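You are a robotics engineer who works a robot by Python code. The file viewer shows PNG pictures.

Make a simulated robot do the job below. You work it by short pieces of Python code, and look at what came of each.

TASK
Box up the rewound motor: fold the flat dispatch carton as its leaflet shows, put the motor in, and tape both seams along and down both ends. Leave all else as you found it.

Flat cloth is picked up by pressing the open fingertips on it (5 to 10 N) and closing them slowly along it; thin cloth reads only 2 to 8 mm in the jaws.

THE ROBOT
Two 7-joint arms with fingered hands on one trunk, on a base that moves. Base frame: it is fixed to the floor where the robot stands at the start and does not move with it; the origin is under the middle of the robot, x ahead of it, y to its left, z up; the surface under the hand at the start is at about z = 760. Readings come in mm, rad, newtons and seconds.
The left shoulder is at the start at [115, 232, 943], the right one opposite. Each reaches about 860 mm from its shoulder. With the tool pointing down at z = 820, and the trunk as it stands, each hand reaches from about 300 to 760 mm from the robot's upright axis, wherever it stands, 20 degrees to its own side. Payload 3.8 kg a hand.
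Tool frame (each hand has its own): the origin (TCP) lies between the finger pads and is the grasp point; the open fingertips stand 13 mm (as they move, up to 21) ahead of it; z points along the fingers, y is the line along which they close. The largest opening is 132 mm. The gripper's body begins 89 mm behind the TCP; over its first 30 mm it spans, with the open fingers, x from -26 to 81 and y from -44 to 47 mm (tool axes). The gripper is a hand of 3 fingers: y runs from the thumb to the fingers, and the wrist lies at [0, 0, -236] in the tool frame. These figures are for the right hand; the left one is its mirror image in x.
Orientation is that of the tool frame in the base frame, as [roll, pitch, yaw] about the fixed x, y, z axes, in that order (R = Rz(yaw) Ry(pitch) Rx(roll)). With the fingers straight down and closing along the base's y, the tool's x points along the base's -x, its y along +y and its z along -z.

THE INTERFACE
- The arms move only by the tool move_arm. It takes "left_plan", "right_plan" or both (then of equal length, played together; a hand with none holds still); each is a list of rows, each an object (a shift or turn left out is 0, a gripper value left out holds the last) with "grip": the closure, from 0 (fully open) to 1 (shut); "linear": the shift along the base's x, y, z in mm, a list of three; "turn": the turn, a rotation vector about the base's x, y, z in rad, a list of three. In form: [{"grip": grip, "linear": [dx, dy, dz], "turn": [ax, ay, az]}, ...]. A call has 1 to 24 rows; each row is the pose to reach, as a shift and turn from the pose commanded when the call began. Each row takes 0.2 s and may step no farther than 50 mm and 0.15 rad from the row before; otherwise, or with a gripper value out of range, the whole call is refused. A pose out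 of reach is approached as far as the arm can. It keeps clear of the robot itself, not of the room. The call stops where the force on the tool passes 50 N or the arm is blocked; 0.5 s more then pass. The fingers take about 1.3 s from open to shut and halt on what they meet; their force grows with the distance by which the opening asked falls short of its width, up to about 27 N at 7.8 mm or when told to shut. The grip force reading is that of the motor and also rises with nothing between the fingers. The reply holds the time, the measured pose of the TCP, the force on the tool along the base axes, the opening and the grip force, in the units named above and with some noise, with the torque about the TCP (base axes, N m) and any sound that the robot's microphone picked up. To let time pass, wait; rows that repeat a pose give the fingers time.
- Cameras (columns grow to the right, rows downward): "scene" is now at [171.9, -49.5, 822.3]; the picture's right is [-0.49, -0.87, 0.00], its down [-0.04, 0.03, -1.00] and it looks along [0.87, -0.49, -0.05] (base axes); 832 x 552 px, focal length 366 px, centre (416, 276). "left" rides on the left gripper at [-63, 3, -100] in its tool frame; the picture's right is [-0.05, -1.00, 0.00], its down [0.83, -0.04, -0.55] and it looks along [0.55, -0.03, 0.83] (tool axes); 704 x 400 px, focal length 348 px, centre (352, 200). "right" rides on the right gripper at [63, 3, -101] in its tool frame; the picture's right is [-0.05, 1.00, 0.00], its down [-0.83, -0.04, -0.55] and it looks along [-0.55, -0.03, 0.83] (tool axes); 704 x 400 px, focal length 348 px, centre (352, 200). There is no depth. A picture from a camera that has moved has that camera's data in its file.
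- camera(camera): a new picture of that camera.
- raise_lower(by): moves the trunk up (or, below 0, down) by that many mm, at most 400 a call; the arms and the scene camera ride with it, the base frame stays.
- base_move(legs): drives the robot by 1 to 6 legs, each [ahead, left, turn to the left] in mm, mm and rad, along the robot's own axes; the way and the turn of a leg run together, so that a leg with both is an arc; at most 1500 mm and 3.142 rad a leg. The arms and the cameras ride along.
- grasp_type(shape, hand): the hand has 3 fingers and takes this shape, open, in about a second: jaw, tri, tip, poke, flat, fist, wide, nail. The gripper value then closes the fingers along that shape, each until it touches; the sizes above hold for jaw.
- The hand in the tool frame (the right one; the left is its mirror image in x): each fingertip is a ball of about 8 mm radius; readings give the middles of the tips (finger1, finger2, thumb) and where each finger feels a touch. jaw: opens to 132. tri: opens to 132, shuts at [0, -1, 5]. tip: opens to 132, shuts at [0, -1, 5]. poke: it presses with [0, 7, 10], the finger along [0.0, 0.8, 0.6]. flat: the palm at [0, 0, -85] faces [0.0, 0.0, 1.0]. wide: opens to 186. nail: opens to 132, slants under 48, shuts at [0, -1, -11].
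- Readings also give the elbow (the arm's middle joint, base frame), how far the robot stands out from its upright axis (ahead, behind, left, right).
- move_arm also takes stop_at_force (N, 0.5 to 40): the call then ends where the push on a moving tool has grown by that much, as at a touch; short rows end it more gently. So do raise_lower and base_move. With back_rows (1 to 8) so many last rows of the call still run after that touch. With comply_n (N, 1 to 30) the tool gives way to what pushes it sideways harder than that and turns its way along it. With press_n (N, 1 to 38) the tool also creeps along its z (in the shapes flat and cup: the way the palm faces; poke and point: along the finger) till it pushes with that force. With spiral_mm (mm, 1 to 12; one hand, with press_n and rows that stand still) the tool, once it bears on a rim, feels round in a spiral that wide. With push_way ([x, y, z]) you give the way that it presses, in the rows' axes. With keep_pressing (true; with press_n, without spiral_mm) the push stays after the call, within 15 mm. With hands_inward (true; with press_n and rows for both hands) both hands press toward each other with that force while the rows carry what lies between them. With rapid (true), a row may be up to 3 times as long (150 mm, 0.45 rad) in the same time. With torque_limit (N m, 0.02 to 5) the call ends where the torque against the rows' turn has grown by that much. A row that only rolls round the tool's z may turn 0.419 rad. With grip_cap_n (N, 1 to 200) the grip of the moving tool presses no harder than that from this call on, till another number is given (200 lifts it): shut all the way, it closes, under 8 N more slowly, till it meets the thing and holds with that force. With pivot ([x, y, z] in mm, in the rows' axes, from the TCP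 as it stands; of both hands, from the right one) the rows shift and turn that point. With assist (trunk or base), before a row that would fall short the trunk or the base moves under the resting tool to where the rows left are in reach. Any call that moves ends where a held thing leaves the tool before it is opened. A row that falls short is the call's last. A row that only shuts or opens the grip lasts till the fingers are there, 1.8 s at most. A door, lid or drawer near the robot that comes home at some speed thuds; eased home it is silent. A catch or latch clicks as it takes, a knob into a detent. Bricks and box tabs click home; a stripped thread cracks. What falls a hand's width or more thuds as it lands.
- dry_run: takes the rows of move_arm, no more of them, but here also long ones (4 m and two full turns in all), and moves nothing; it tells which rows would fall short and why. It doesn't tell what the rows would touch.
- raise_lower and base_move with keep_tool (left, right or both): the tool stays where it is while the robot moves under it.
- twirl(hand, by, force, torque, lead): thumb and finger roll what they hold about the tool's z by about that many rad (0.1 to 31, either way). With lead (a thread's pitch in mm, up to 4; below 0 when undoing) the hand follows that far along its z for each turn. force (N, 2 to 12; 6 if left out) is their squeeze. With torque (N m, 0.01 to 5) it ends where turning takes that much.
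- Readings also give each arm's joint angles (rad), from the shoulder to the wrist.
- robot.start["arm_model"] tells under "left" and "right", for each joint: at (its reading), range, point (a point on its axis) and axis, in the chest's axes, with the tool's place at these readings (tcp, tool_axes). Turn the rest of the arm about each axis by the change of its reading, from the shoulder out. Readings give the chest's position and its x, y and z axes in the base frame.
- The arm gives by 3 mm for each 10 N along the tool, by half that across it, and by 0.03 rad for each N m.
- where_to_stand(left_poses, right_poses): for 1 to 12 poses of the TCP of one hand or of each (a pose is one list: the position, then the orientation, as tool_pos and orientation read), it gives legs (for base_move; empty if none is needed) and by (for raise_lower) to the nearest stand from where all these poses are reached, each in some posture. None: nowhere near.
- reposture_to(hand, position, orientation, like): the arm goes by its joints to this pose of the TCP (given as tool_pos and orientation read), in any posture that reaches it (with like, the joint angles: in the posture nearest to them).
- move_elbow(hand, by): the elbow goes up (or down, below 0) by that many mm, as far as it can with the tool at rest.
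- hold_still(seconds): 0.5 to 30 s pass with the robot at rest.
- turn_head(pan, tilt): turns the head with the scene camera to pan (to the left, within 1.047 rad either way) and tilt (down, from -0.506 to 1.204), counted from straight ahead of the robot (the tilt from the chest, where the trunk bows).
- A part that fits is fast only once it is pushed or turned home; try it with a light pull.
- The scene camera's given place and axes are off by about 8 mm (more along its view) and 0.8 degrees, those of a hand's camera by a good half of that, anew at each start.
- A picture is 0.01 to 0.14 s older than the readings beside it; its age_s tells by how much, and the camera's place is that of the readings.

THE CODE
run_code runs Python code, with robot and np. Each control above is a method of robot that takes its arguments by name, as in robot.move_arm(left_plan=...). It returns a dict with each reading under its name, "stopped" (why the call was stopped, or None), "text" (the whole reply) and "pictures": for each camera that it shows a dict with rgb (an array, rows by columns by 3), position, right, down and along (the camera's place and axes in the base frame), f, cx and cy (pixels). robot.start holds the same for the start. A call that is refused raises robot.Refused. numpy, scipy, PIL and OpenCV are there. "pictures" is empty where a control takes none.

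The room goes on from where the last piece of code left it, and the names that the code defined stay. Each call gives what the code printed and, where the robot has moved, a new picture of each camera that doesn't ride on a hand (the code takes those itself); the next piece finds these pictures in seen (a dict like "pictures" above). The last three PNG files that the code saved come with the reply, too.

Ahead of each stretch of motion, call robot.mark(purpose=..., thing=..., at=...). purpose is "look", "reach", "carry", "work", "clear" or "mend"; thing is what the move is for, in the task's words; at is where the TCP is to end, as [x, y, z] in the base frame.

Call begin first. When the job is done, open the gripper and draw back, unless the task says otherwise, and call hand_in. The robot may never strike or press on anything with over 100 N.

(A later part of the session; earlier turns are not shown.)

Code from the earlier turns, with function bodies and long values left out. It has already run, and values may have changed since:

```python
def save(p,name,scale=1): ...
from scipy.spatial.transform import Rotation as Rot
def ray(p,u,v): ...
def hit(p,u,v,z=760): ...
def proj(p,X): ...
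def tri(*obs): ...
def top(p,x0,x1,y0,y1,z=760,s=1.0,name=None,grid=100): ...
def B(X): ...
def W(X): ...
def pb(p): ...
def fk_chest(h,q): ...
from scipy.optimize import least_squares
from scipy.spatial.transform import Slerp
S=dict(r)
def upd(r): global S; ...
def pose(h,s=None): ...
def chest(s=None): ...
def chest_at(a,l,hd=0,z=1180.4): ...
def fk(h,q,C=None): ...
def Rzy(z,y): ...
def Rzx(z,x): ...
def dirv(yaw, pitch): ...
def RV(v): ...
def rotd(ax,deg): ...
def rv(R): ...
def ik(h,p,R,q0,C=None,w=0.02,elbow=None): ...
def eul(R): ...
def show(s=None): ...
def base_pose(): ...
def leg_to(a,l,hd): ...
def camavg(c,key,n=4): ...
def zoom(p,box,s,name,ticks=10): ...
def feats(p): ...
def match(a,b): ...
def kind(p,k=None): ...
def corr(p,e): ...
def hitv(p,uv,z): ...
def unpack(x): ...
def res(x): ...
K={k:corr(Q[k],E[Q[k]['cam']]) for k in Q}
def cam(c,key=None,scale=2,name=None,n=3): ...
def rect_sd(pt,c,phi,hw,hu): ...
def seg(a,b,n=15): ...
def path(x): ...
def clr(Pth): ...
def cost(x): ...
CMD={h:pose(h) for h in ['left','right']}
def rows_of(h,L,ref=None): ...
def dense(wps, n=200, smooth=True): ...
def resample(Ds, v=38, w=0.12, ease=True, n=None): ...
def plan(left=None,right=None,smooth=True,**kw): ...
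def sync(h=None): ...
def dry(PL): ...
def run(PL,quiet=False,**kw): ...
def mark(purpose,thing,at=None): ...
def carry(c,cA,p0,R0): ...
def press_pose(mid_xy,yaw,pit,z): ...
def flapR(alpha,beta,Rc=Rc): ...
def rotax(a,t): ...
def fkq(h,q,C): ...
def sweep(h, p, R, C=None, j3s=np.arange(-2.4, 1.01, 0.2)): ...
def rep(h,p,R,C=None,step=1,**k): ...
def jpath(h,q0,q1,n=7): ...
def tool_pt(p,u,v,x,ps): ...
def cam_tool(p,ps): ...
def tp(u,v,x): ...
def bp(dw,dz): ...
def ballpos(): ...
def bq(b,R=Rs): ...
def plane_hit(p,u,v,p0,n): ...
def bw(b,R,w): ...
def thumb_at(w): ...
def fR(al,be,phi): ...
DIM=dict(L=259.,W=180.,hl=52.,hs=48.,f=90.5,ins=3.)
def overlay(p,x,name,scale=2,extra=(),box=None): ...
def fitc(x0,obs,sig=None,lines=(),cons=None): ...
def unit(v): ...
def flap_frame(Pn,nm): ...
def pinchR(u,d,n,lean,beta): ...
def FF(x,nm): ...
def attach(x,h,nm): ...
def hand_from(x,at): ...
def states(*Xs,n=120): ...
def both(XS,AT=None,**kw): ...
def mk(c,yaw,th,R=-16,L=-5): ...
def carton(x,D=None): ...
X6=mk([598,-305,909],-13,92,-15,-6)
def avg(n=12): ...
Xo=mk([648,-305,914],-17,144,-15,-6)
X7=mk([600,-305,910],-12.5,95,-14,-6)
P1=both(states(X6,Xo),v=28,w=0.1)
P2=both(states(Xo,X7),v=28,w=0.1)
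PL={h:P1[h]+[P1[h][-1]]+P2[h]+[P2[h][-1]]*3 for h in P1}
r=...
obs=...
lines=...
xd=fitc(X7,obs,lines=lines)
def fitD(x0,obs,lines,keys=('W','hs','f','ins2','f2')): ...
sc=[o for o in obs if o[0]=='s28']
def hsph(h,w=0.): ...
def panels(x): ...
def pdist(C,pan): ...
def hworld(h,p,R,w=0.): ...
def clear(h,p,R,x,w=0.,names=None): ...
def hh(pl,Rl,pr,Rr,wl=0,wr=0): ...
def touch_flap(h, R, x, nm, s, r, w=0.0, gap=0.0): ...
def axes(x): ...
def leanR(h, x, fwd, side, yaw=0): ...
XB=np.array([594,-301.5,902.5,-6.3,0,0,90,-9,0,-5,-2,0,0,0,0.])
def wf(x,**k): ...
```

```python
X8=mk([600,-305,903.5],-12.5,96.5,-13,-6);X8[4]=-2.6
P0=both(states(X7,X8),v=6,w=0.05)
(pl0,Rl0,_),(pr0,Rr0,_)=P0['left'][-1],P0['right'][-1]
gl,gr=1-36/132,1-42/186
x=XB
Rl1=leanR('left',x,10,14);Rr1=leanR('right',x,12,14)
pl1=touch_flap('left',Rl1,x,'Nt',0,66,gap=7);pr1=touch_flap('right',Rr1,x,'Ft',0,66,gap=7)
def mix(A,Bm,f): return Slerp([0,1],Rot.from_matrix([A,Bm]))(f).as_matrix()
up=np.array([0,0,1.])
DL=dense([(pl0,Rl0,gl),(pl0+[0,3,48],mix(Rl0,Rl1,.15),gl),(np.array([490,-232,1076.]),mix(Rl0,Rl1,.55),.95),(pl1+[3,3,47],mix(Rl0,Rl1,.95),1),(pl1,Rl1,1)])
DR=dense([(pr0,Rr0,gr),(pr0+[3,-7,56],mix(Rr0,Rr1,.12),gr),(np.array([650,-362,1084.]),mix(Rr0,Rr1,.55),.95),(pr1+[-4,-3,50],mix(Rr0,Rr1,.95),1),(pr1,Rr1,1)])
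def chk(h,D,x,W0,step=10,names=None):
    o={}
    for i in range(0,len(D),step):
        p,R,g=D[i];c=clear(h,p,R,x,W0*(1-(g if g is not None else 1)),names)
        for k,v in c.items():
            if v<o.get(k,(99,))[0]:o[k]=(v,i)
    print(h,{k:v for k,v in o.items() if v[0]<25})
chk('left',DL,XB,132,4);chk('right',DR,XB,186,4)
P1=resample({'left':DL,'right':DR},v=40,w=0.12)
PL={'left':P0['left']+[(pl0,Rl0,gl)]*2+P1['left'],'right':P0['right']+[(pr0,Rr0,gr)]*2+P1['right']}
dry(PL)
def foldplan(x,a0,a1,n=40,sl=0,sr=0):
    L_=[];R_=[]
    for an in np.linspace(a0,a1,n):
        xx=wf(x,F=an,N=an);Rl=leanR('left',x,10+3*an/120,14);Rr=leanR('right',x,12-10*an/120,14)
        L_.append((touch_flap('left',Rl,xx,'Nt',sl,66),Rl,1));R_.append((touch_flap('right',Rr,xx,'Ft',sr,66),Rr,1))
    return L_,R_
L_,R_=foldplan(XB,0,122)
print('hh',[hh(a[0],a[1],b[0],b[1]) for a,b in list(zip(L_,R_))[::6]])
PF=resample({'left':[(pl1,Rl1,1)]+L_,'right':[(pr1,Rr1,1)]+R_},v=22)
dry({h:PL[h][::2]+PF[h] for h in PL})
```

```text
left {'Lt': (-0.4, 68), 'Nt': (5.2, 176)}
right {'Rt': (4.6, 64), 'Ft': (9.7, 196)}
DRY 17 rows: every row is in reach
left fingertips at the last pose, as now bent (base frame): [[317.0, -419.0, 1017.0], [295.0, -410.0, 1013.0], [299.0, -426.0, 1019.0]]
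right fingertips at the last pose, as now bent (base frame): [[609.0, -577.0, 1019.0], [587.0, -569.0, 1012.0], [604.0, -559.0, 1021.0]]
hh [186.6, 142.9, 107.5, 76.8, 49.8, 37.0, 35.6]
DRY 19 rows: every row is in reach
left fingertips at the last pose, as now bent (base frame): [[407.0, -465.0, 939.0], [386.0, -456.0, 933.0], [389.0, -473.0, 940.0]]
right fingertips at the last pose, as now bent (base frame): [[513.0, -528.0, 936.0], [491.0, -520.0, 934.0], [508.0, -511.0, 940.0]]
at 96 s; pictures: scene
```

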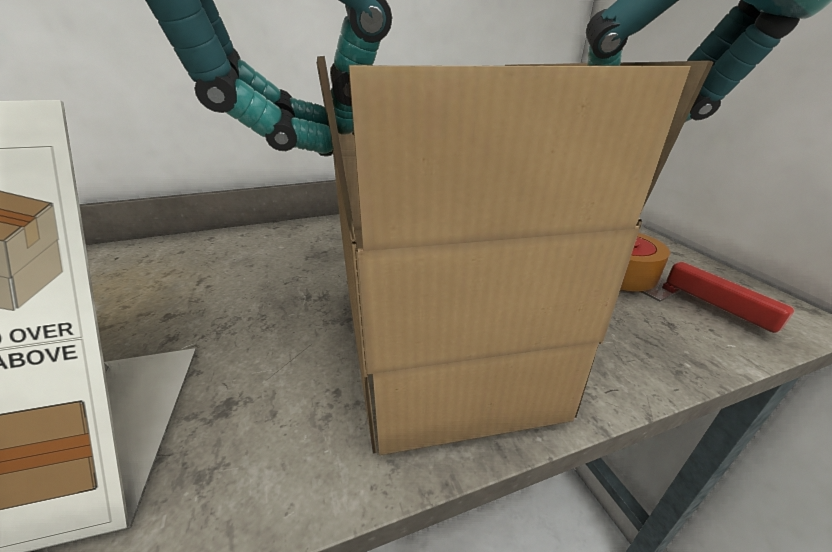

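```python
mark('carry','carton',pr0)
r=run({h:P0[h] for h in P0})
mark('clear','carton',pr0)
r=run({'left':[(pl0,Rl0,gl)],'right':[(pr0,Rr0,gr)]})
cam('scene','s29',2,'s29.png');cam('left','l35',1,'l35.png');cam('right','r35',1,'r35.png')
```

```text
t 97.7 stopped: None
left p [ 520.7 -191.9 1013.3] z [ 0.31 -0.38 -0.87] y [ 0.21  0.92 -0.33] F [ 0.2  1.1 -0.1] T [ 0.14 -0.    0.02] w 1.5 gf 27.2
   q [ 1.83  0.75 -1.42  2.02 -1.8   1.04  0.03] elbow [ 432.  195. 1262.]
right p [ 526.9 -395.4 1008.1] z [ 0.54  0.23 -0.81] y [-0.15 -0.92 -0.36] F [ 0.2 -0.2 -0.8] T [-0.13  0.05  0.01] w 9.8 gf 26.8
   q [ 0.97  1.71 -0.8   2.39  1.26 -0.92  2.98] elbow [ 210. -677. 1240.]
  >> left_touch: [[-12.4, 1.5, 6.5], [11.2, 0.5, 4.5], [0.3, -3.6, 2.1]]
  >> right_touch: [[11.5, -2.0, 3.1], [-12.1, 2.3, 3.2], [1.0, -4.2, 0.2]]
  >> left joints allow a turn about the tool's z of: [3.142, -3.491]
  >> right joints allow a turn about the tool's z of: [0.0, -5.934]
t 99.2 stopped: None
left p [ 520.7 -192.1 1013.7] z [ 0.31 -0.38 -0.87] y [ 0.21  0.92 -0.33] F [ 0.9 -0.5  0. ] T [ 0.01  0.   -0.01] w 36.4 gf 0.0
   q [ 1.83  0.76 -1.42  2.02 -1.81  1.04  0.03] elbow [ 433.  196. 1259.]
right p [ 527.  -395.5 1008. ] z [ 0.54  0.23 -0.81] y [-0.15 -0.92 -0.36] F [-0.1 -0.4  0.4] T [0.02 0.02 0.  ] w 41.5 gf 0.1
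   q [ 0.97  1.71 -0.8   2.39  1.26 -0.92  2.98] elbow [ 210. -677. 1240.]
  >> left_mean force: [-0.07, 0.02, -0.28]
  >> right_mean force: [-0.15, -0.1, -0.02]
  >> left joints allow a turn about the tool's z of: [3.142, -3.491]
  >> right joints allow a turn about the tool's z of: [0.0, -5.934]
at 99 s; pictures: scene, s29.png, l35.png, r35.png
```

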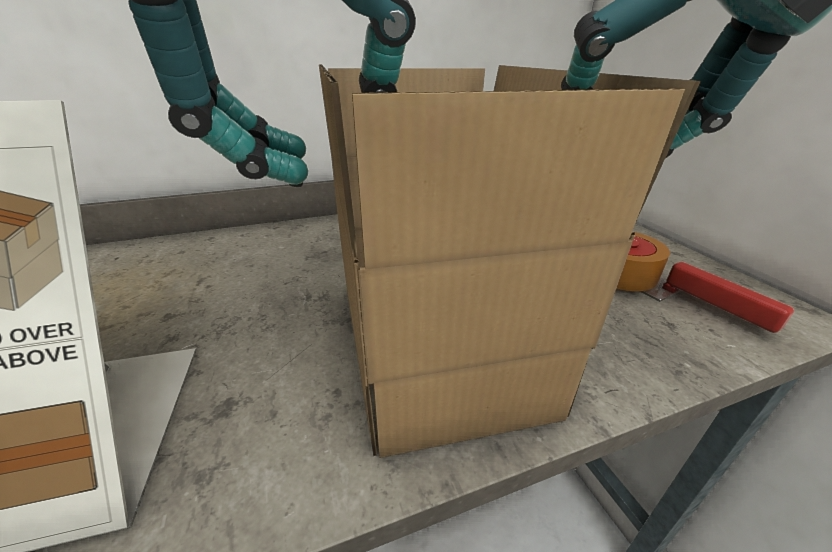

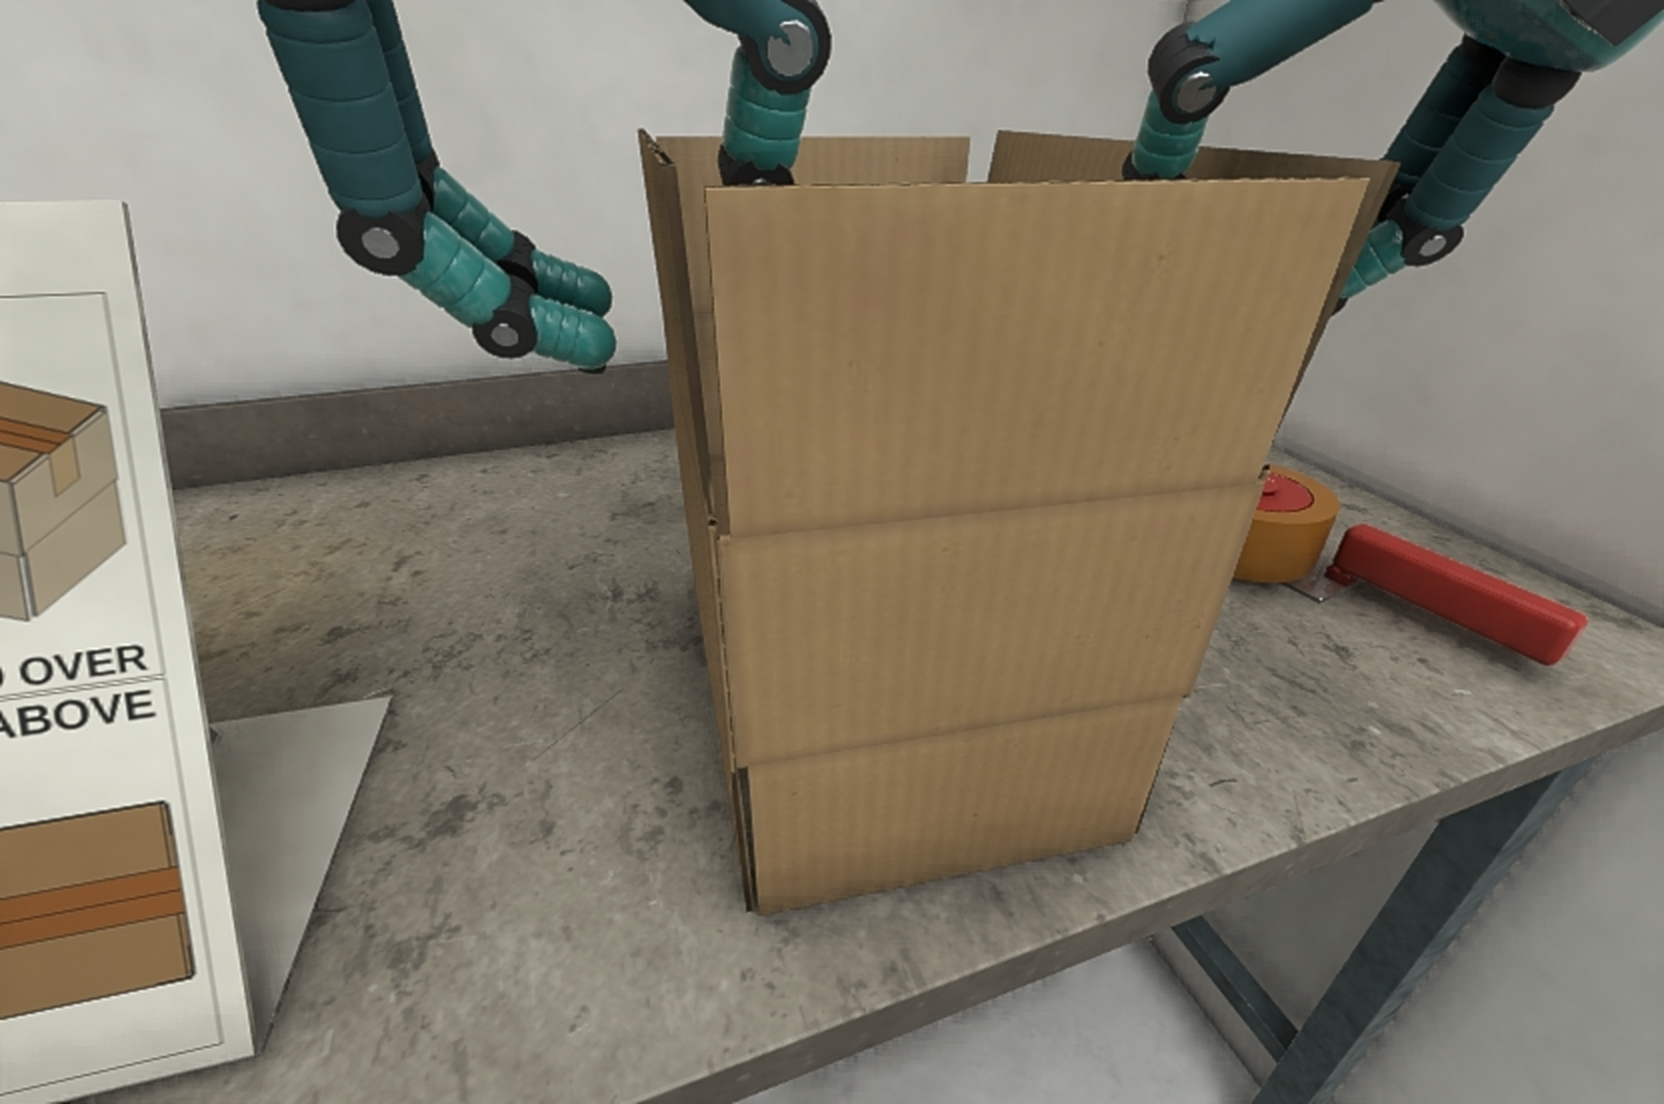

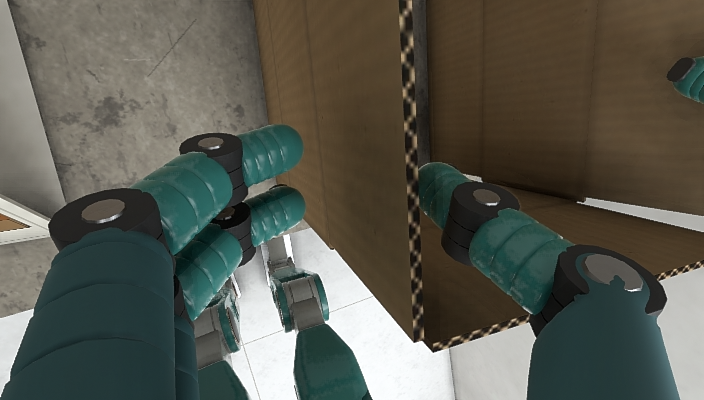

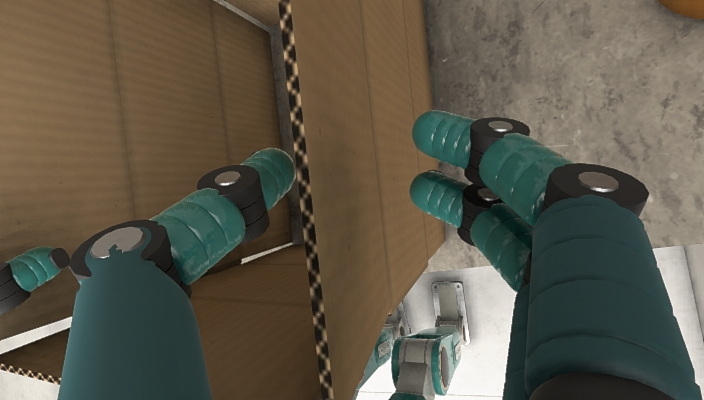

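```python
obs=[('s29','Ntf0o',353,94),('s29','Ntf1o',685,89.5),('s29','Nth0o',365.5,268),('s29','Ntw1o',631,240.5),('s29','Nbh0o',375,383.5),('s29','Nbw1o',595,347.5),('s29','Nbf0o',381,456.5),('s29','Nbf1o',568,421),('s29','Ltf1',335,81.5),('s29','Ltf0',321,65),('s29','Rtf0o',700,81),('s29','Rtf1i',499,65.5),('s29','Ftf0i',484.5,69),('r35','Lbf0i',271,33),('l35','Nth1i',582,200),('l35','Ntf0',434,349),('l35','Ltf1',419,341),('r35','Nbf0i',294,244)]
lines=[('l35','Lbf0o','Lbf1o',254,5),('r35','Rbf0o','Rbf1o',423,5),('l35','Ltf0','Ltf1',405,5),('r35','Rtf0','Rtf1',285,5),('r35','Lth0i','Lth1i',105,10),('r35','Lbh0i','Lbh1i',211,10),('l35','Rth0i','Rth1i',599,5),('l35','Rbh0i','Rbh1i',485,5),('l35','Rbf0i','Rbf1i',426,5)]
z=fitD(XB,obs,lines,('W','hs','f','ins2','f2','L','hl'))
sc=[o for o in obs if o[0]=='s29'];z2=fitD(XB,sc,[],('W','hs','f','ins2','f2','L','hl'))
xe=fitc(XB,sc)
```

```text
fitD [ 594.8 -299.5  903.1   -5.4    0.     0.    89.3   -7.4   -5.5   -2.2   -2.4   -0.5    0.     1.    -0. ] {'W': np.float64(181.1), 'hs': np.float64(48.1), 'f': np.float64(88.4), 'ins2': np.float64(3.4), 'f2': np.float64(88.3), 'L': np.float64(258.3), 'hl': np.float64(51.6)} res [ 1.1 -0.8  2.3 -1.   0.6 -2.3  3.2 -3.7 -0.2  0.6  0.8 -1.6 -0.8  1.8 -0.7 -2.7  1.   0.8 -0.1 -1.   0.8  0.1  0.  -0.8 -0.  -1.3 -1.   0.2 -6.4 -1.9 -1.7
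 -1.2 -0.6  0.4 -2.3  1.5  0.8 -0.3 -0.   0.3  2.2  2.3  1.3  3.1  0.4]
fitD [ 597.6 -301.   899.5   -5.4    0.3   -0.1   88.3   -8.    -6.    -3.6   -1.5    0.    -0.     0.     0.5] {'W': np.float64(178.7), 'hs': np.float64(47.7), 'f': np.float64(90.6), 'ins2': np.float64(1.5), 'f2': np.float64(90.9), 'L': np.float64(259.5), 'hl': np.float64(52.5)} res [-0.1  0.3  0.  -0.4  0.5 -0.3  0.4  0.2 -0.2 -0.7 -0.4  0.3 -0.5  0.8 -0.5 -0.6  0.1  0.5 -0.   0.1  0.2 -0.5 -0.1 -0.1  0.2  0.4]
fit [ 597.1 -300.2  900.    -5.4    0.3   -0.1   88.3   -7.9   -4.2   -2.6   -2.3    0.     0.     0.     0.4] res [-0.1  0.2  0.1 -0.7  0.4 -1.   0.9 -0.6 -0.1 -0.4 -0.3  0.5 -0.3  1.  -1.6 -0.1  0.1  1.2  0.   0.3  0.1 -0.2 -0.1 -0.   0.1 -0.2]
at 99 s; pictures: none, as the robot has not moved
```

```python
DIM['f']=89.5
XB=np.array([596,-300,901.5,-5.4,0,0,89,-7.7,-4,-2.4,-2.3,0,0,0,0.]);x=XB
Rl1=leanR('left',x,10,14);Rr1=leanR('right',x,12,14)
pl1=touch_flap('left',Rl1,x,'Nt',0,66,gap=7);pr1=touch_flap('right',Rr1,x,'Ft',0,66,gap=7)
DL=dense([(pl0,Rl0,gl),(pl0+[0,0,58],mix(Rl0,Rl1,.2),gl),(np.array([486,-232,1082.]),mix(Rl0,Rl1,.6),.97),(pl1+[-2,2,50],mix(Rl0,Rl1,.97),1),(pl1,Rl1,1)])
DR=dense([(pr0,Rr0,gr),(pr0+[3,-4,64],mix(Rr0,Rr1,.14),gr),(np.array([650,-362,1088.]),mix(Rr0,Rr1,.55),.97),(pr1+[-1,-2,52],mix(Rr0,Rr1,.97),1),(pr1,Rr1,1)])
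chk('left',DL,XB,132,4);chk('right',DR,XB,186,4)
P1=resample({'left':DL,'right':DR},v=34,w=0.12)
r=dry(P1)
if 'every row is in reach' in r['text']:
    mark('reach','carton short flaps',pr1)
    r=run(P1)
    cam('scene','s30',1,False);cam('left','l36',1,'l36.png');cam('right','r36',1,'r36.png')
    overlay(K['s30'],XB,'o1.png',1);overlay(K['l36'],XB,'o2.png',1);overlay(K['r36'],XB,'o3.png',1)
```

```text
left {'Lt': (7.7, 0), 'Nt': (7.2, 196)}
right {'Rt': (11.8, 60), 'Ft': (9.8, 196)}
DRY 13 rows: every row is in reach
left fingertips at the last pose, as now bent (base frame): [[327.0, -404.0, 1009.0], [305.0, -394.0, 1006.0], [291.0, -444.0, 1022.0]]
right fingertips at the last pose, as now bent (base frame): [[609.0, -598.0, 1007.0], [588.0, -588.0, 1002.0], [620.0, -541.0, 1018.0]]
t 102.2 stopped: None
left p [ 432.2 -285.5 1019.7] z [ 0.15 -0.26 -0.95] y [ 0.14  0.96 -0.24] F [-0.2  0.9  0.1] T [0.04 0.   0.  ] w 0.0 gf 26.9
   q [ 2.01  0.4  -1.41  1.82 -1.54  1.18  0.18] elbow [ 435.   71. 1293.]
right p [ 770.2 -316.1 1015.6] z [ 0.22  0.21 -0.95] y [-0.05 -0.97 -0.23] F [-0.4  0.1 -0.3] T [0.06 0.01 0.02] w 0.1 gf 27.2
   q [ 1.57  0.73 -1.    0.86  1.5  -1.44  2.09] elbow [ 438. -466. 1194.]
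  >> left joints allow a turn about the tool's z of: [3.142, -2.793]
  >> right joints allow a turn about the tool's z of: [0.873, -5.061]
at 102 s; pictures: scene, o1.png, o2.png, o3.png
```

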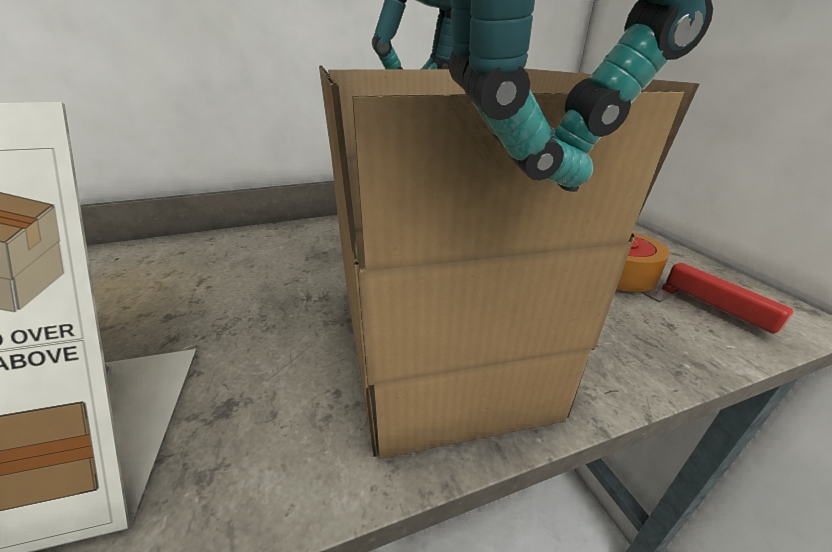

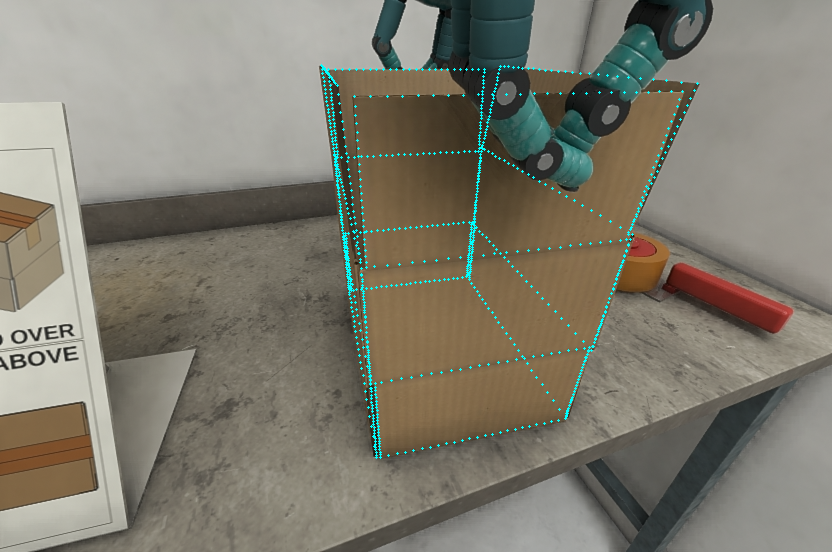

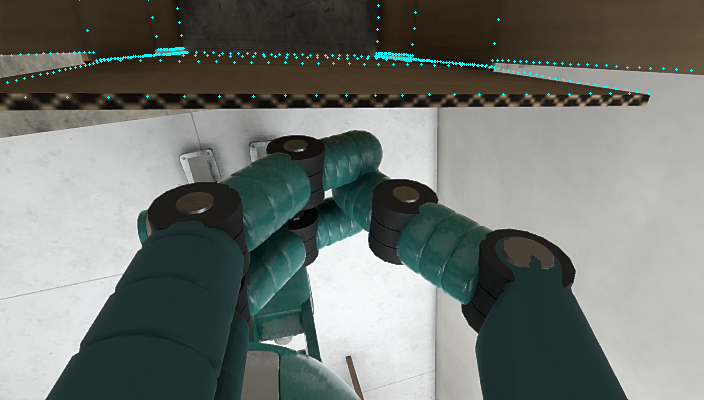

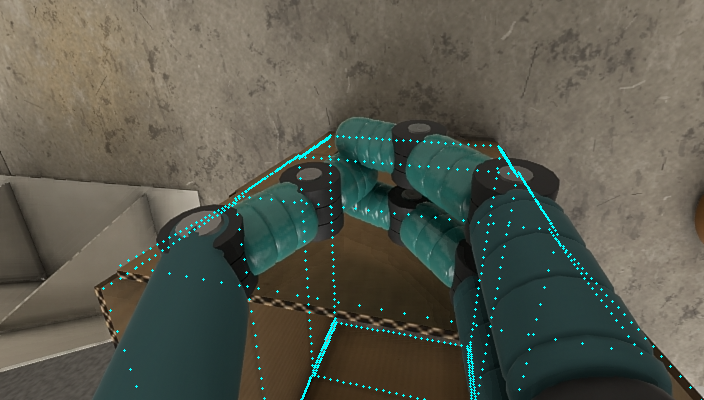

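```python
def foldplan(x,a0,a1,n=40,r=66):
    L_=[];R_=[]
    for an in np.linspace(a0,a1,n):
        xx=wf(x,F=an,N=an);Rl=leanR('left',x,10+3*an/120,14);Rr=leanR('right',x,12-10*an/120,14)
        sl=np.interp(an,[0,60,120],[8,8,2]);sr=np.interp(an,[0,20,60,120],[16,9,8,2])
        L_.append((touch_flap('left',Rl,xx,'Nt',sl,r),Rl,1));R_.append((touch_flap('right',Rr,xx,'Ft',sr,r),Rr,1))
    return L_,R_
L_,R_=foldplan(XB,0,70)
PF=resample({'left':[(pl1,Rl1,1)]+L_,'right':[(pr1,Rr1,1)]+R_},v=16)
mark('work','carton short flaps',PF['right'][-1][0])
r=run(PF)
cam('scene','s31',2,False);cam('left','l37',1,False);cam('right','r37',1,False)
xx=wf(XB,F=70,N=70)
overlay(K['s31'],xx,'o1.png',2);overlay(K['l37'],xx,'o2.png',1);overlay(K['r37'],xx,'o3.png',1)
```

```text
t 104.4 stopped: None
left p [ 519.1 -302.1  997.9] z [ 0.18 -0.26 -0.95] y [ 0.14  0.96 -0.24] F [-1.8 -0.5  2.3] T [-0.03 -0.03  0.03] w 0.0 gf 26.8
   q [ 1.94  0.33 -1.44  1.51 -1.54  1.16 -0.09] elbow [ 445.   52. 1261.]
right p [ 673.8 -298.6  998.5] z [ 0.13  0.22 -0.97] y [-0.07 -0.97 -0.23] F [ 3.1 -0.5  3. ] T [ 0.01 -0.03 -0.08] w 0.1 gf 27.6
   q [ 1.44  0.92 -0.97  1.4   1.56 -1.49  2.42] elbow [ 410. -532. 1178.]
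  >> left joints allow a turn about the tool's z of: [2.793, -3.142]
  >> right joints allow a turn about the tool's z of: [0.524, -5.411]
at 104 s; pictures: scene, o1.png, o2.png, o3.png
```

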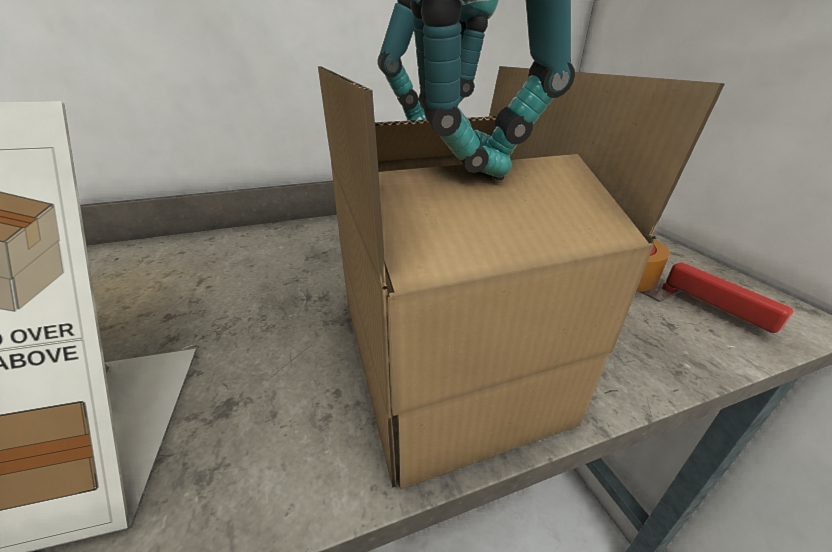

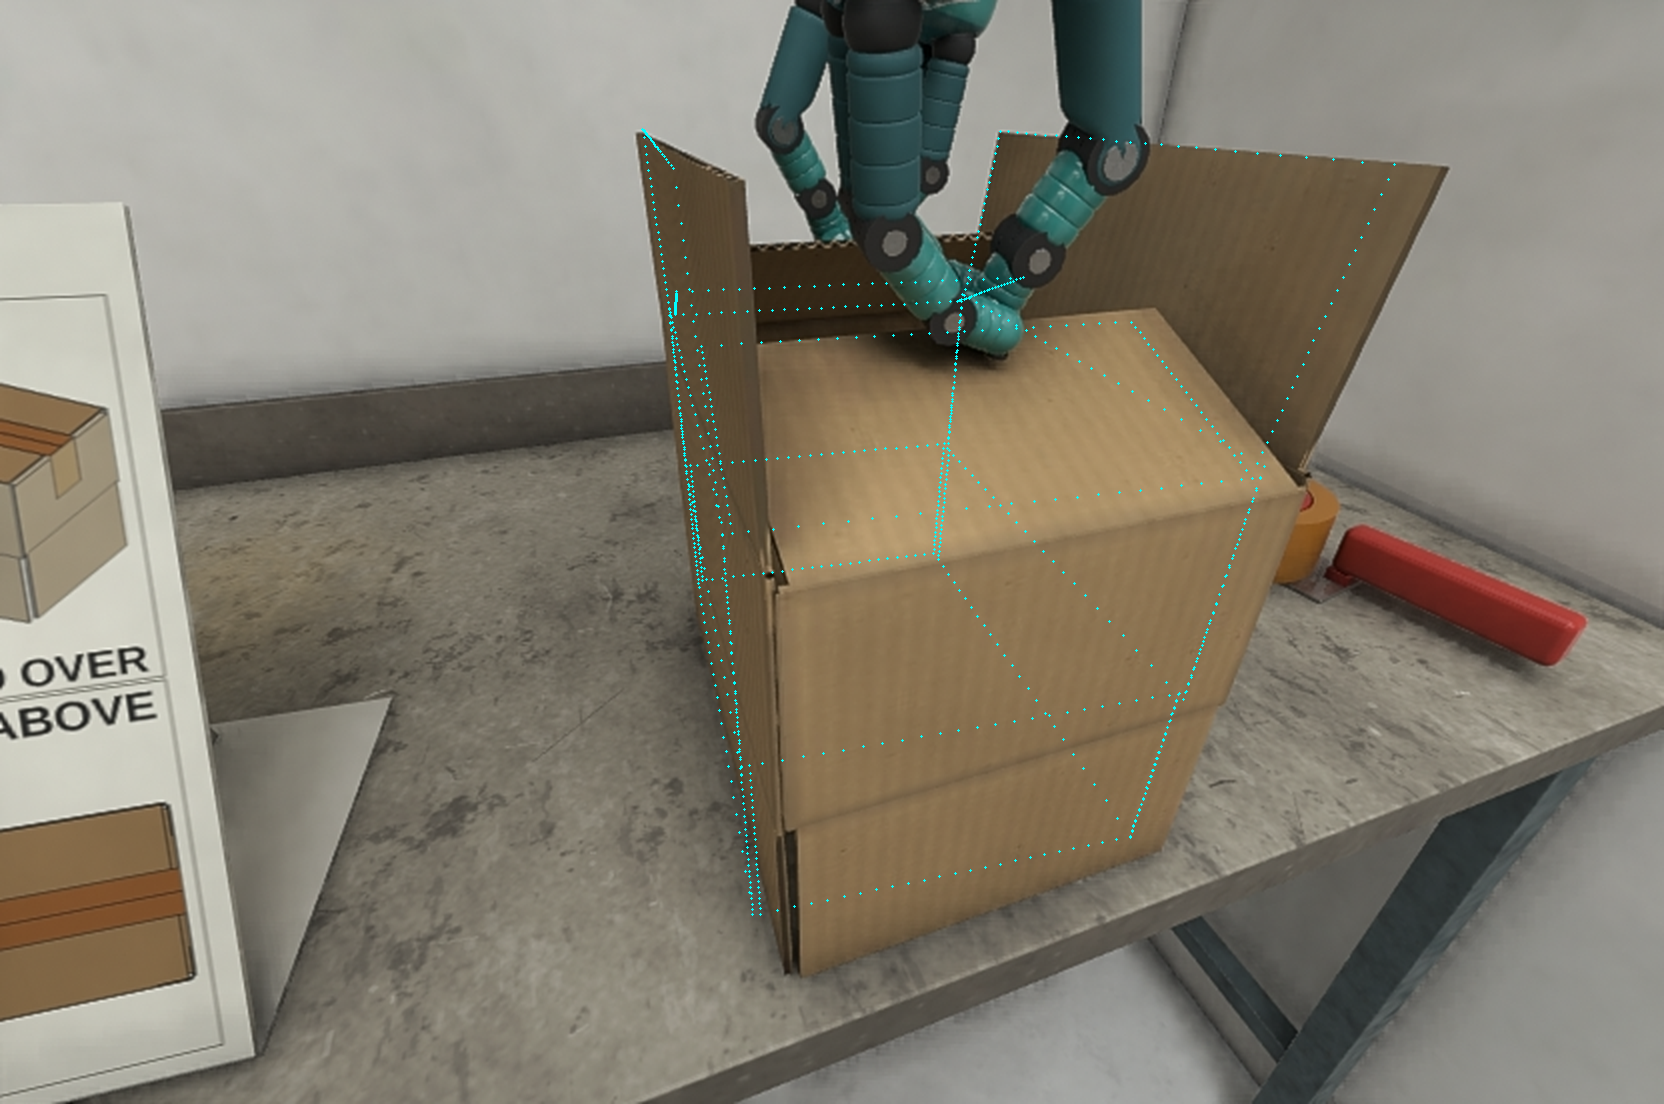

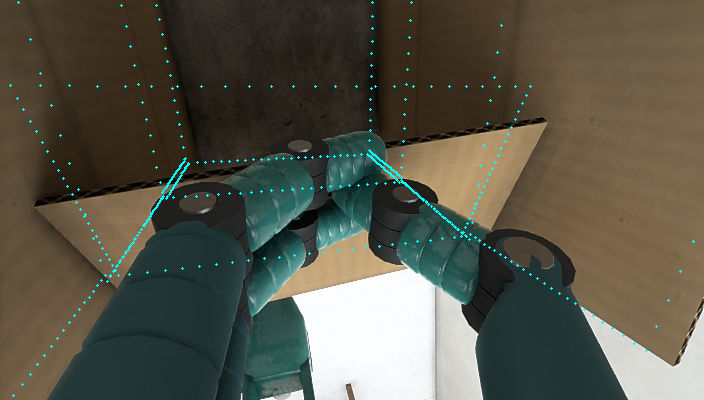

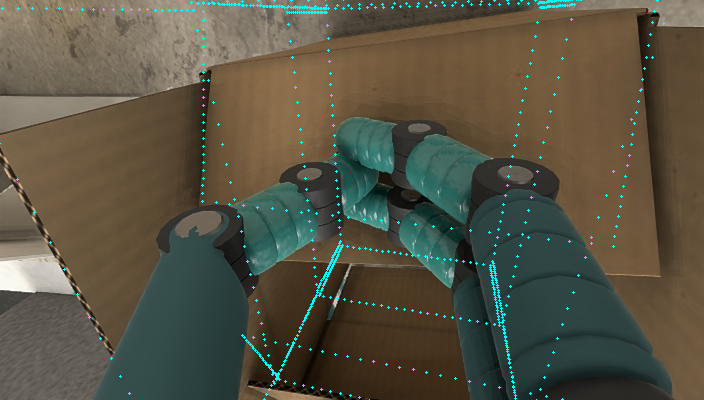

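```python
obs=[('s31','Ntf1o',579,154.5),('s31','Nth0o',394.5,292),('s31','Ntw1o',653,243),('s31','Nbh0o',398,414),('s31','Nbw1o',612,351),('s31','Nbf0o',400.5,487),('s31','Nbf1o',582,424),('s31','Ltf1i',372.5,90.5),('s31','Ltf0o',318.5,66.5),('s31','Rtf0o',725,84),('s31','Rtf1i',500,66),('l37','Ntf0o',35,207),('l37','Ntf1o',547,122),('l37','Rtf0i',673,363),('r37','Ftf0o',660,276),('r37','Ftw1o',207,66),('r37','Ftw0o',647,9),('r37','Ltf0i',1,135)]
lines=[('r37','Ftf0o','Ftf1o',350,263),('s31','Ftf0','Ftf1',400,122),('l37','Lbf0i','Lbf1i',168,10),('l37','Rbf0i','Rbf1i',380,10)]
xf=fitc(wf(XB,F=60,N=70),obs,lines=lines,sig=[100]*3+[30,3,3,30]+[30]*4+[5]*4)
overlay(K['s31'],xf,'o1.png',1);overlay(K['l37'],xf,'o2.png',1);overlay(K['r37'],xf,'o3.png',1)
for h,nm in (('left','Nt'),('right','Ft')):
    p,R=pose(h);Pn=carton(xf);t,d,n=flap_frame(Pn,nm);o=(Pn[nm+'h0']+Pn[nm+'h1'])/2
    print(h,'s,r,n',((p-o)@np.array([t,d,n]).T).round(1),clear(h,p,R,xf))
print({k:Pn[k].round(0) for k in ['Nbf0','Nbf1','Fbf0','Fbf1']})
```

```text
fit [ 576.8 -301.9  901.3   -2.3    0.5   -0.4   92.8  -10.3   55.6   -1.6   64.    -3.2    0.     1.1    1.7] res [-0.9 -3.8  0.5  1.2  1.1 -1.7  1.7  1.6  1.3  0.1  1.   0.9 -0.5 -1.3  2.6 -1.4 -0.6  1.6  4.  -2.2  0.6  0.7 -0.7  0.  -3.1  0.3 -4.1 -2.5  0.9  1.2  0.7
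  2.5  0.2 -0.6 -2.4 -3.7  0.3  2.  -0.   0.1]
left s,r,n [ 6.8 84.8 12.2] {'Rw': 76.9, 'Rt': 53.8, 'Fw': 169.4, 'Ft': 90.1, 'Lw': 69.0, 'Lt': 20.5, 'Nw': 62.5, 'Nt': -4.4}
right s,r,n [ 8.1 55.6 22.6] {'Rw': 74.0, 'Rt': 35.9, 'Fw': 36.9, 'Ft': -2.2, 'Lw': 74.9, 'Lt': 37.7, 'Nw': 205.5, 'Nt': 116.3}
{'Nbf0': array([ 448., -211.,  764.]), 'Nbf1': array([ 450., -385.,  765.]), 'Fbf0': array([ 706., -395.,  763.]), 'Fbf1': array([ 704., -221.,  762.])}
at 104 s; pictures: o1.png, o2.png, o3.png
```

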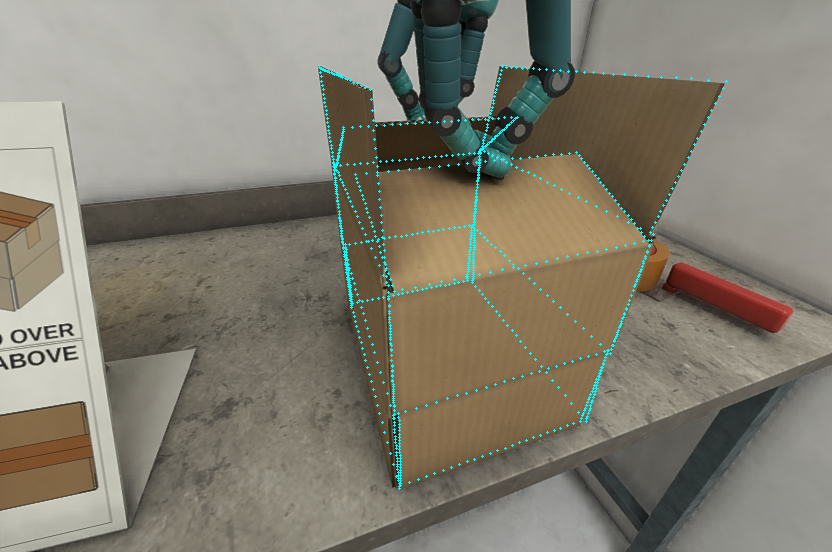

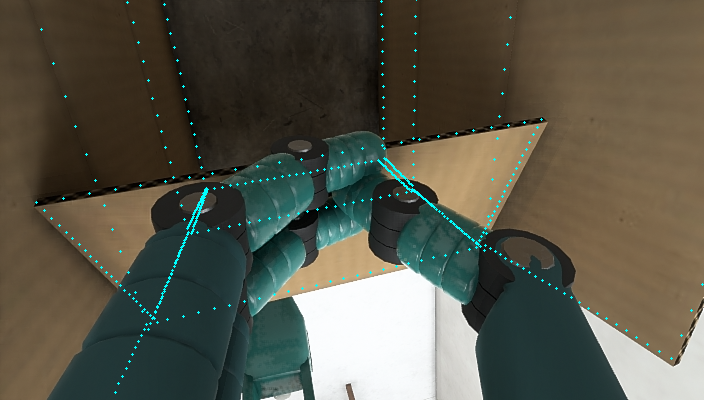

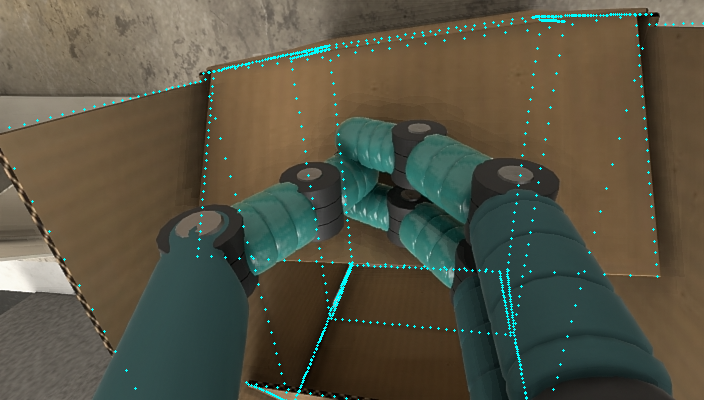

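```python
xs=xf.copy();xs[4]=xs[5]=0;xs[2]=901.5
L_=[];R_=[]
for f in np.linspace(0,1,40):
    aF=np.interp(f,[0,.4,1],[58,86,120]);aN=np.interp(f,[0,.4,1],[68,86,120])
    xx=wf(xs,F=aF,N=aN);xx[6]=np.interp(f,[0,.5,1],[92.8,91,90.5])
    Rl=mix(CMD['left'][1],leanR('left',xs,12,14),f);Rr=mix(CMD['right'][1],leanR('right',xs,1,14),f)
    L_.append((touch_flap('left',Rl,xx,'Nt',np.interp(f,[0,1],[7,3]),np.interp(f,[0,.4,1],[84,72,66])),Rl,1))
    R_.append((touch_flap('right',Rr,xx,'Ft',np.interp(f,[0,1],[8,3]),np.interp(f,[0,.4,1],[55,51,54])),Rr,1))
print([(a[0].round(0),b[0].round(0),hh(a[0],a[1],b[0],b[1])) for a,b in list(zip(L_,R_))[::13]])
PF=resample({'left':[CMD['left']+(1,)]+L_[2:],'right':[CMD['right']+(1,)]+R_[2:]},v=12)
for h in PF: PF[h].append(PF[h][-1])
r=dry(PF)
if 'every row is in reach' in r['text']:
    mark('work','carton short flaps',PF['right'][-1][0])
    r=run(PF)
    cam('scene','s32',2,False);cam('left','l38',1,False);cam('right','r38',1,False)
    overlay(K['s32'],xx,'o1.png',1);overlay(K['l38'],xx,'o2.png',1);overlay(K['r38'],xx,'o3.png',1)
```

```text
[(array([ 518., -303., 1000.]), array([ 673., -299., 1000.]), 53.1), (array([ 518., -303.,  979.]), array([ 659., -300.,  979.]), 45.2), (array([ 520., -303.,  959.]), array([ 651., -301.,  960.]), 41.3), (array([ 517., -302.,  938.]), array([ 648., -302.,  943.]), 46.3)]
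DRY 9 rows: every row is in reach
left fingertips at the last pose, as now bent (base frame): [[385.0, -472.0, 943.0], [365.0, -460.0, 937.0], [374.0, -466.0, 942.0]]
right fingertips at the last pose, as now bent (base frame): [[510.0, -518.0, 943.0], [489.0, -507.0, 943.0], [500.0, -512.0, 945.0]]
t 106.3 stopped: None
left p [ 515.3 -302.1  944.2] z [ 0.2  -0.25 -0.95] y [ 0.09  0.97 -0.24] F [ 0.3 -1.1  3.3] T [-0.01  0.02  0.03] w 0.0 gf 27.0
   q [ 1.89  0.29 -1.54  1.53 -1.64  1.07  0.03] elbow [ 443.   49. 1238.]
right p [ 648.5 -301.9  950.2] z [ 0.03  0.24 -0.97] y [-0.04 -0.97 -0.24] F [0.  0.2 6. ] T [-0.02 -0.11 -0.03] w 0.1 gf 27.6
   q [ 1.35  0.91 -0.98  1.4   1.59 -1.49  2.35] elbow [ 405. -536. 1153.]
  >> left joints allow a turn about the tool's z of: [2.967, -2.967]
  >> right joints allow a turn about the tool's z of: [0.524, -5.236]
at 106 s; pictures: scene, o1.png, o2.png, o3.png
```

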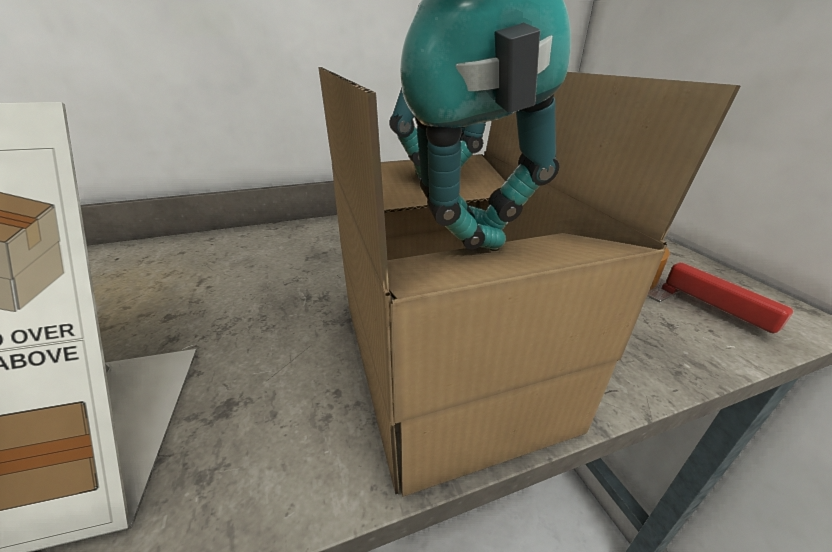

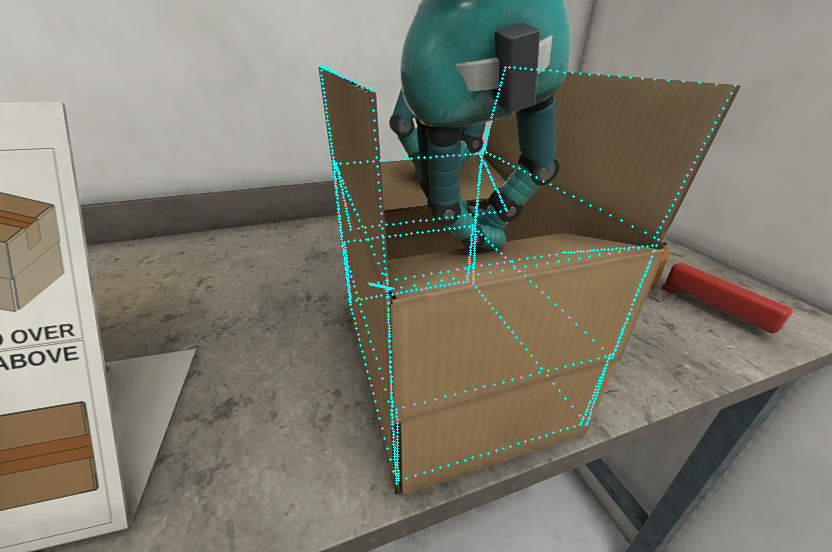

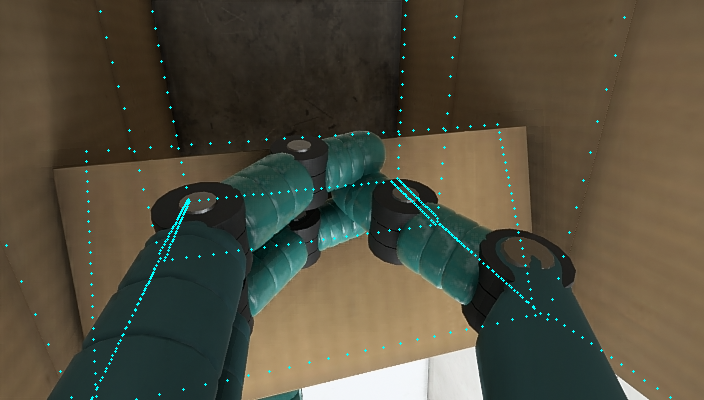

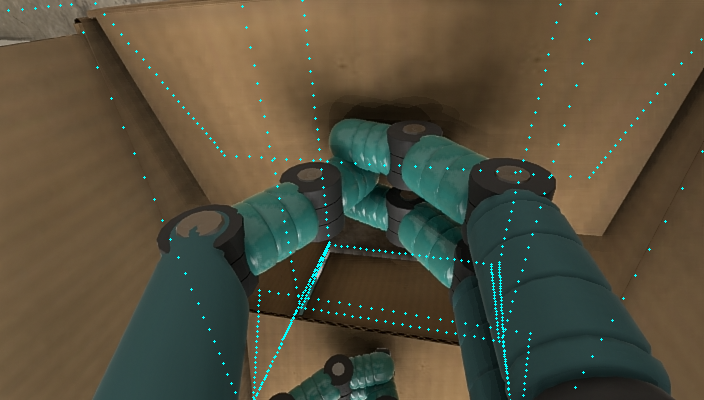

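```python
obs=[('s32','Ntf1o',566,233),('s32','Nth0o',398,298),('s32','Ntw1o',664,249),('s32','Nbh0o',402,422),('s32','Nbw1o',621,358),('s32','Nbf0o',403.5,493),('s32','Nbf1o',587,431),('s32','Ltf1i',377,93),('s32','Ltf0o',319,68),('s32','Rtf0o',740,86),('l38','Ntf0o',54,169),('l38','Ntf1o',527,127),('r38','Ftf0o',602,236),('r38','Fth1o',101,12),('s32','Fth0o',483,155)]
lines=[('s32','Ftf0','Ftf1',400,210),('l38','Lbf0i','Lbf1i',153,10),('l38','Rbf0i','Rbf1i',403,10),('l38','Rth0i','Rth1i',637,10),('l38','Rbh0i','Rbh1i',462,10),('r38','Ftf0o','Ftf1o',555,234)]
xg=fitc(wf(xs,F=110,N=110),obs,lines=lines,sig=[100]*3+[30,3,3,30]+[30]*4+[5]*4)
overlay(K['s32'],xg,'o1.png',1)
for h,nm in (('left','Nt'),('right','Ft')):
    p,R=pose(h);Pn=carton(xg);t,d,n=flap_frame(Pn,nm);o=(Pn[nm+'h0']+Pn[nm+'h1'])/2
    print(h,'s,r,n',((p-o)@np.array([t,d,n]).T).round(1),clear(h,p,R,xg),CMD[h][0].round(1),ballpos()[h].round(0) if isinstance(ballpos(),dict) else '')
print({k:Pn[k].round(0) for k in ['Nbf0','Nbf1','Fbf0','Fbf1']})
print(S['text'][:1500])
```

```text
fit [ 569.9 -302.9  902.    -2.8    0.    -0.3   91.7   -6.1  106.9   -2.3  107.5   -1.3    0.    -1.1    1.6] res [-0.7 -2.3 -0.   1.2  2.7 -0.1 -0.4 -0.7  0.8  1.5 -0.6 -0.2  0.7 -0.1 -0.4 -0.8  0.8 -1.1  0.6 -3.1  1.1 -3.7 -0.5 -0.2  2.7  0.9 -0.9  2.7 -0.1 -1.5  1.8
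  0.1 -0.   5.7  3.3 -1.3]
left s,r,n [ 4.4 73.1 17. ] {'Rw': 55.2, 'Rt': 41.9, 'Fw': 159.3, 'Ft': 76.4, 'Lw': 25.3, 'Lt': 19.0, 'Nw': 48.9, 'Nt': -6.9} [ 516.7 -301.8  937.7] 
right s,r,n [ 6.1 48.6 15.1] {'Rw': 32.1, 'Rt': 23.1, 'Fw': 28.7, 'Ft': -7.3, 'Lw': 57.0, 'Lt': 37.6, 'Nw': 183.1, 'Nt': 102.2} [ 647.6 -302.3  943.2] 
{'Nbf0': array([ 444., -210.,  764.]), 'Nbf1': array([ 441., -384.,  765.]), 'Fbf0': array([ 697., -397.,  765.]), 'Fbf1': array([ 701., -223.,  764.])}
time_s: 106.3
left_tool_pos: [374.9, -465.0, 944.2]
left_orientation: [-2.896, 0.219, 2.738]
left_force: [-0.1, -1.1, 3.3]
left_torque: [0.0, 0.02, 0.03]
left_gripper_width: 0.0
left_finger_force: 27.0
left_shape: jaw
left_fingertips: [[-11.7, -0.2, 2.9], [11.3, 0.8, 2.3], [0.1, 0.1, 0.7]]
left_joint angles: [1.888, 0.293, -1.536, 1.532, -1.639, 1.068, 0.033]
left_elbow: [431.9, -110.8, 1237.9]
right_tool_pos: [499.5, -512.0, 950.2]
right_orientation: [-2.896, -0.021, -0.404]
right_force: [0.1, 0.2, 6.0]
right_torque: [-0.06, -0.1, -0.03]
right_gripper_width: 0.1
right_finger_force: 27.6
right_shape: wide
right_fingertips: [[11.6, 0.5, 1.9], [-12.7, -0.1, 3.2], [-0.4, 0.3, 1.3]]
right_joint angles: [1.351, 0.911, -0.983, 1.4, 1.587, -1.487, 2.349]
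right_elbow: [188.6, -644.8, 1152.6]
left joints allow a turn about the tool's z of: [2.967, -2.967]
right joints allow a turn about the tool's z of: [0.524, -5.236]
trunk travel left (down, up): [-476.0, 6.0]
robot x, y, heading: [45.9, -157.6, -0.358]
stands out: [633.0, 280.0, 307.0, 482.0]
chest position: [34.3, -151.0, 1179.5]
chest axes: [[0.9265, -0.3449, -0.1505], [0.3489, 0.9372, -0.0001], [0.1411, -0.0524, 0.9886]]
head pan, tilt: [-0.353, 0.548]
at 106 s; pictures: o1.png
```

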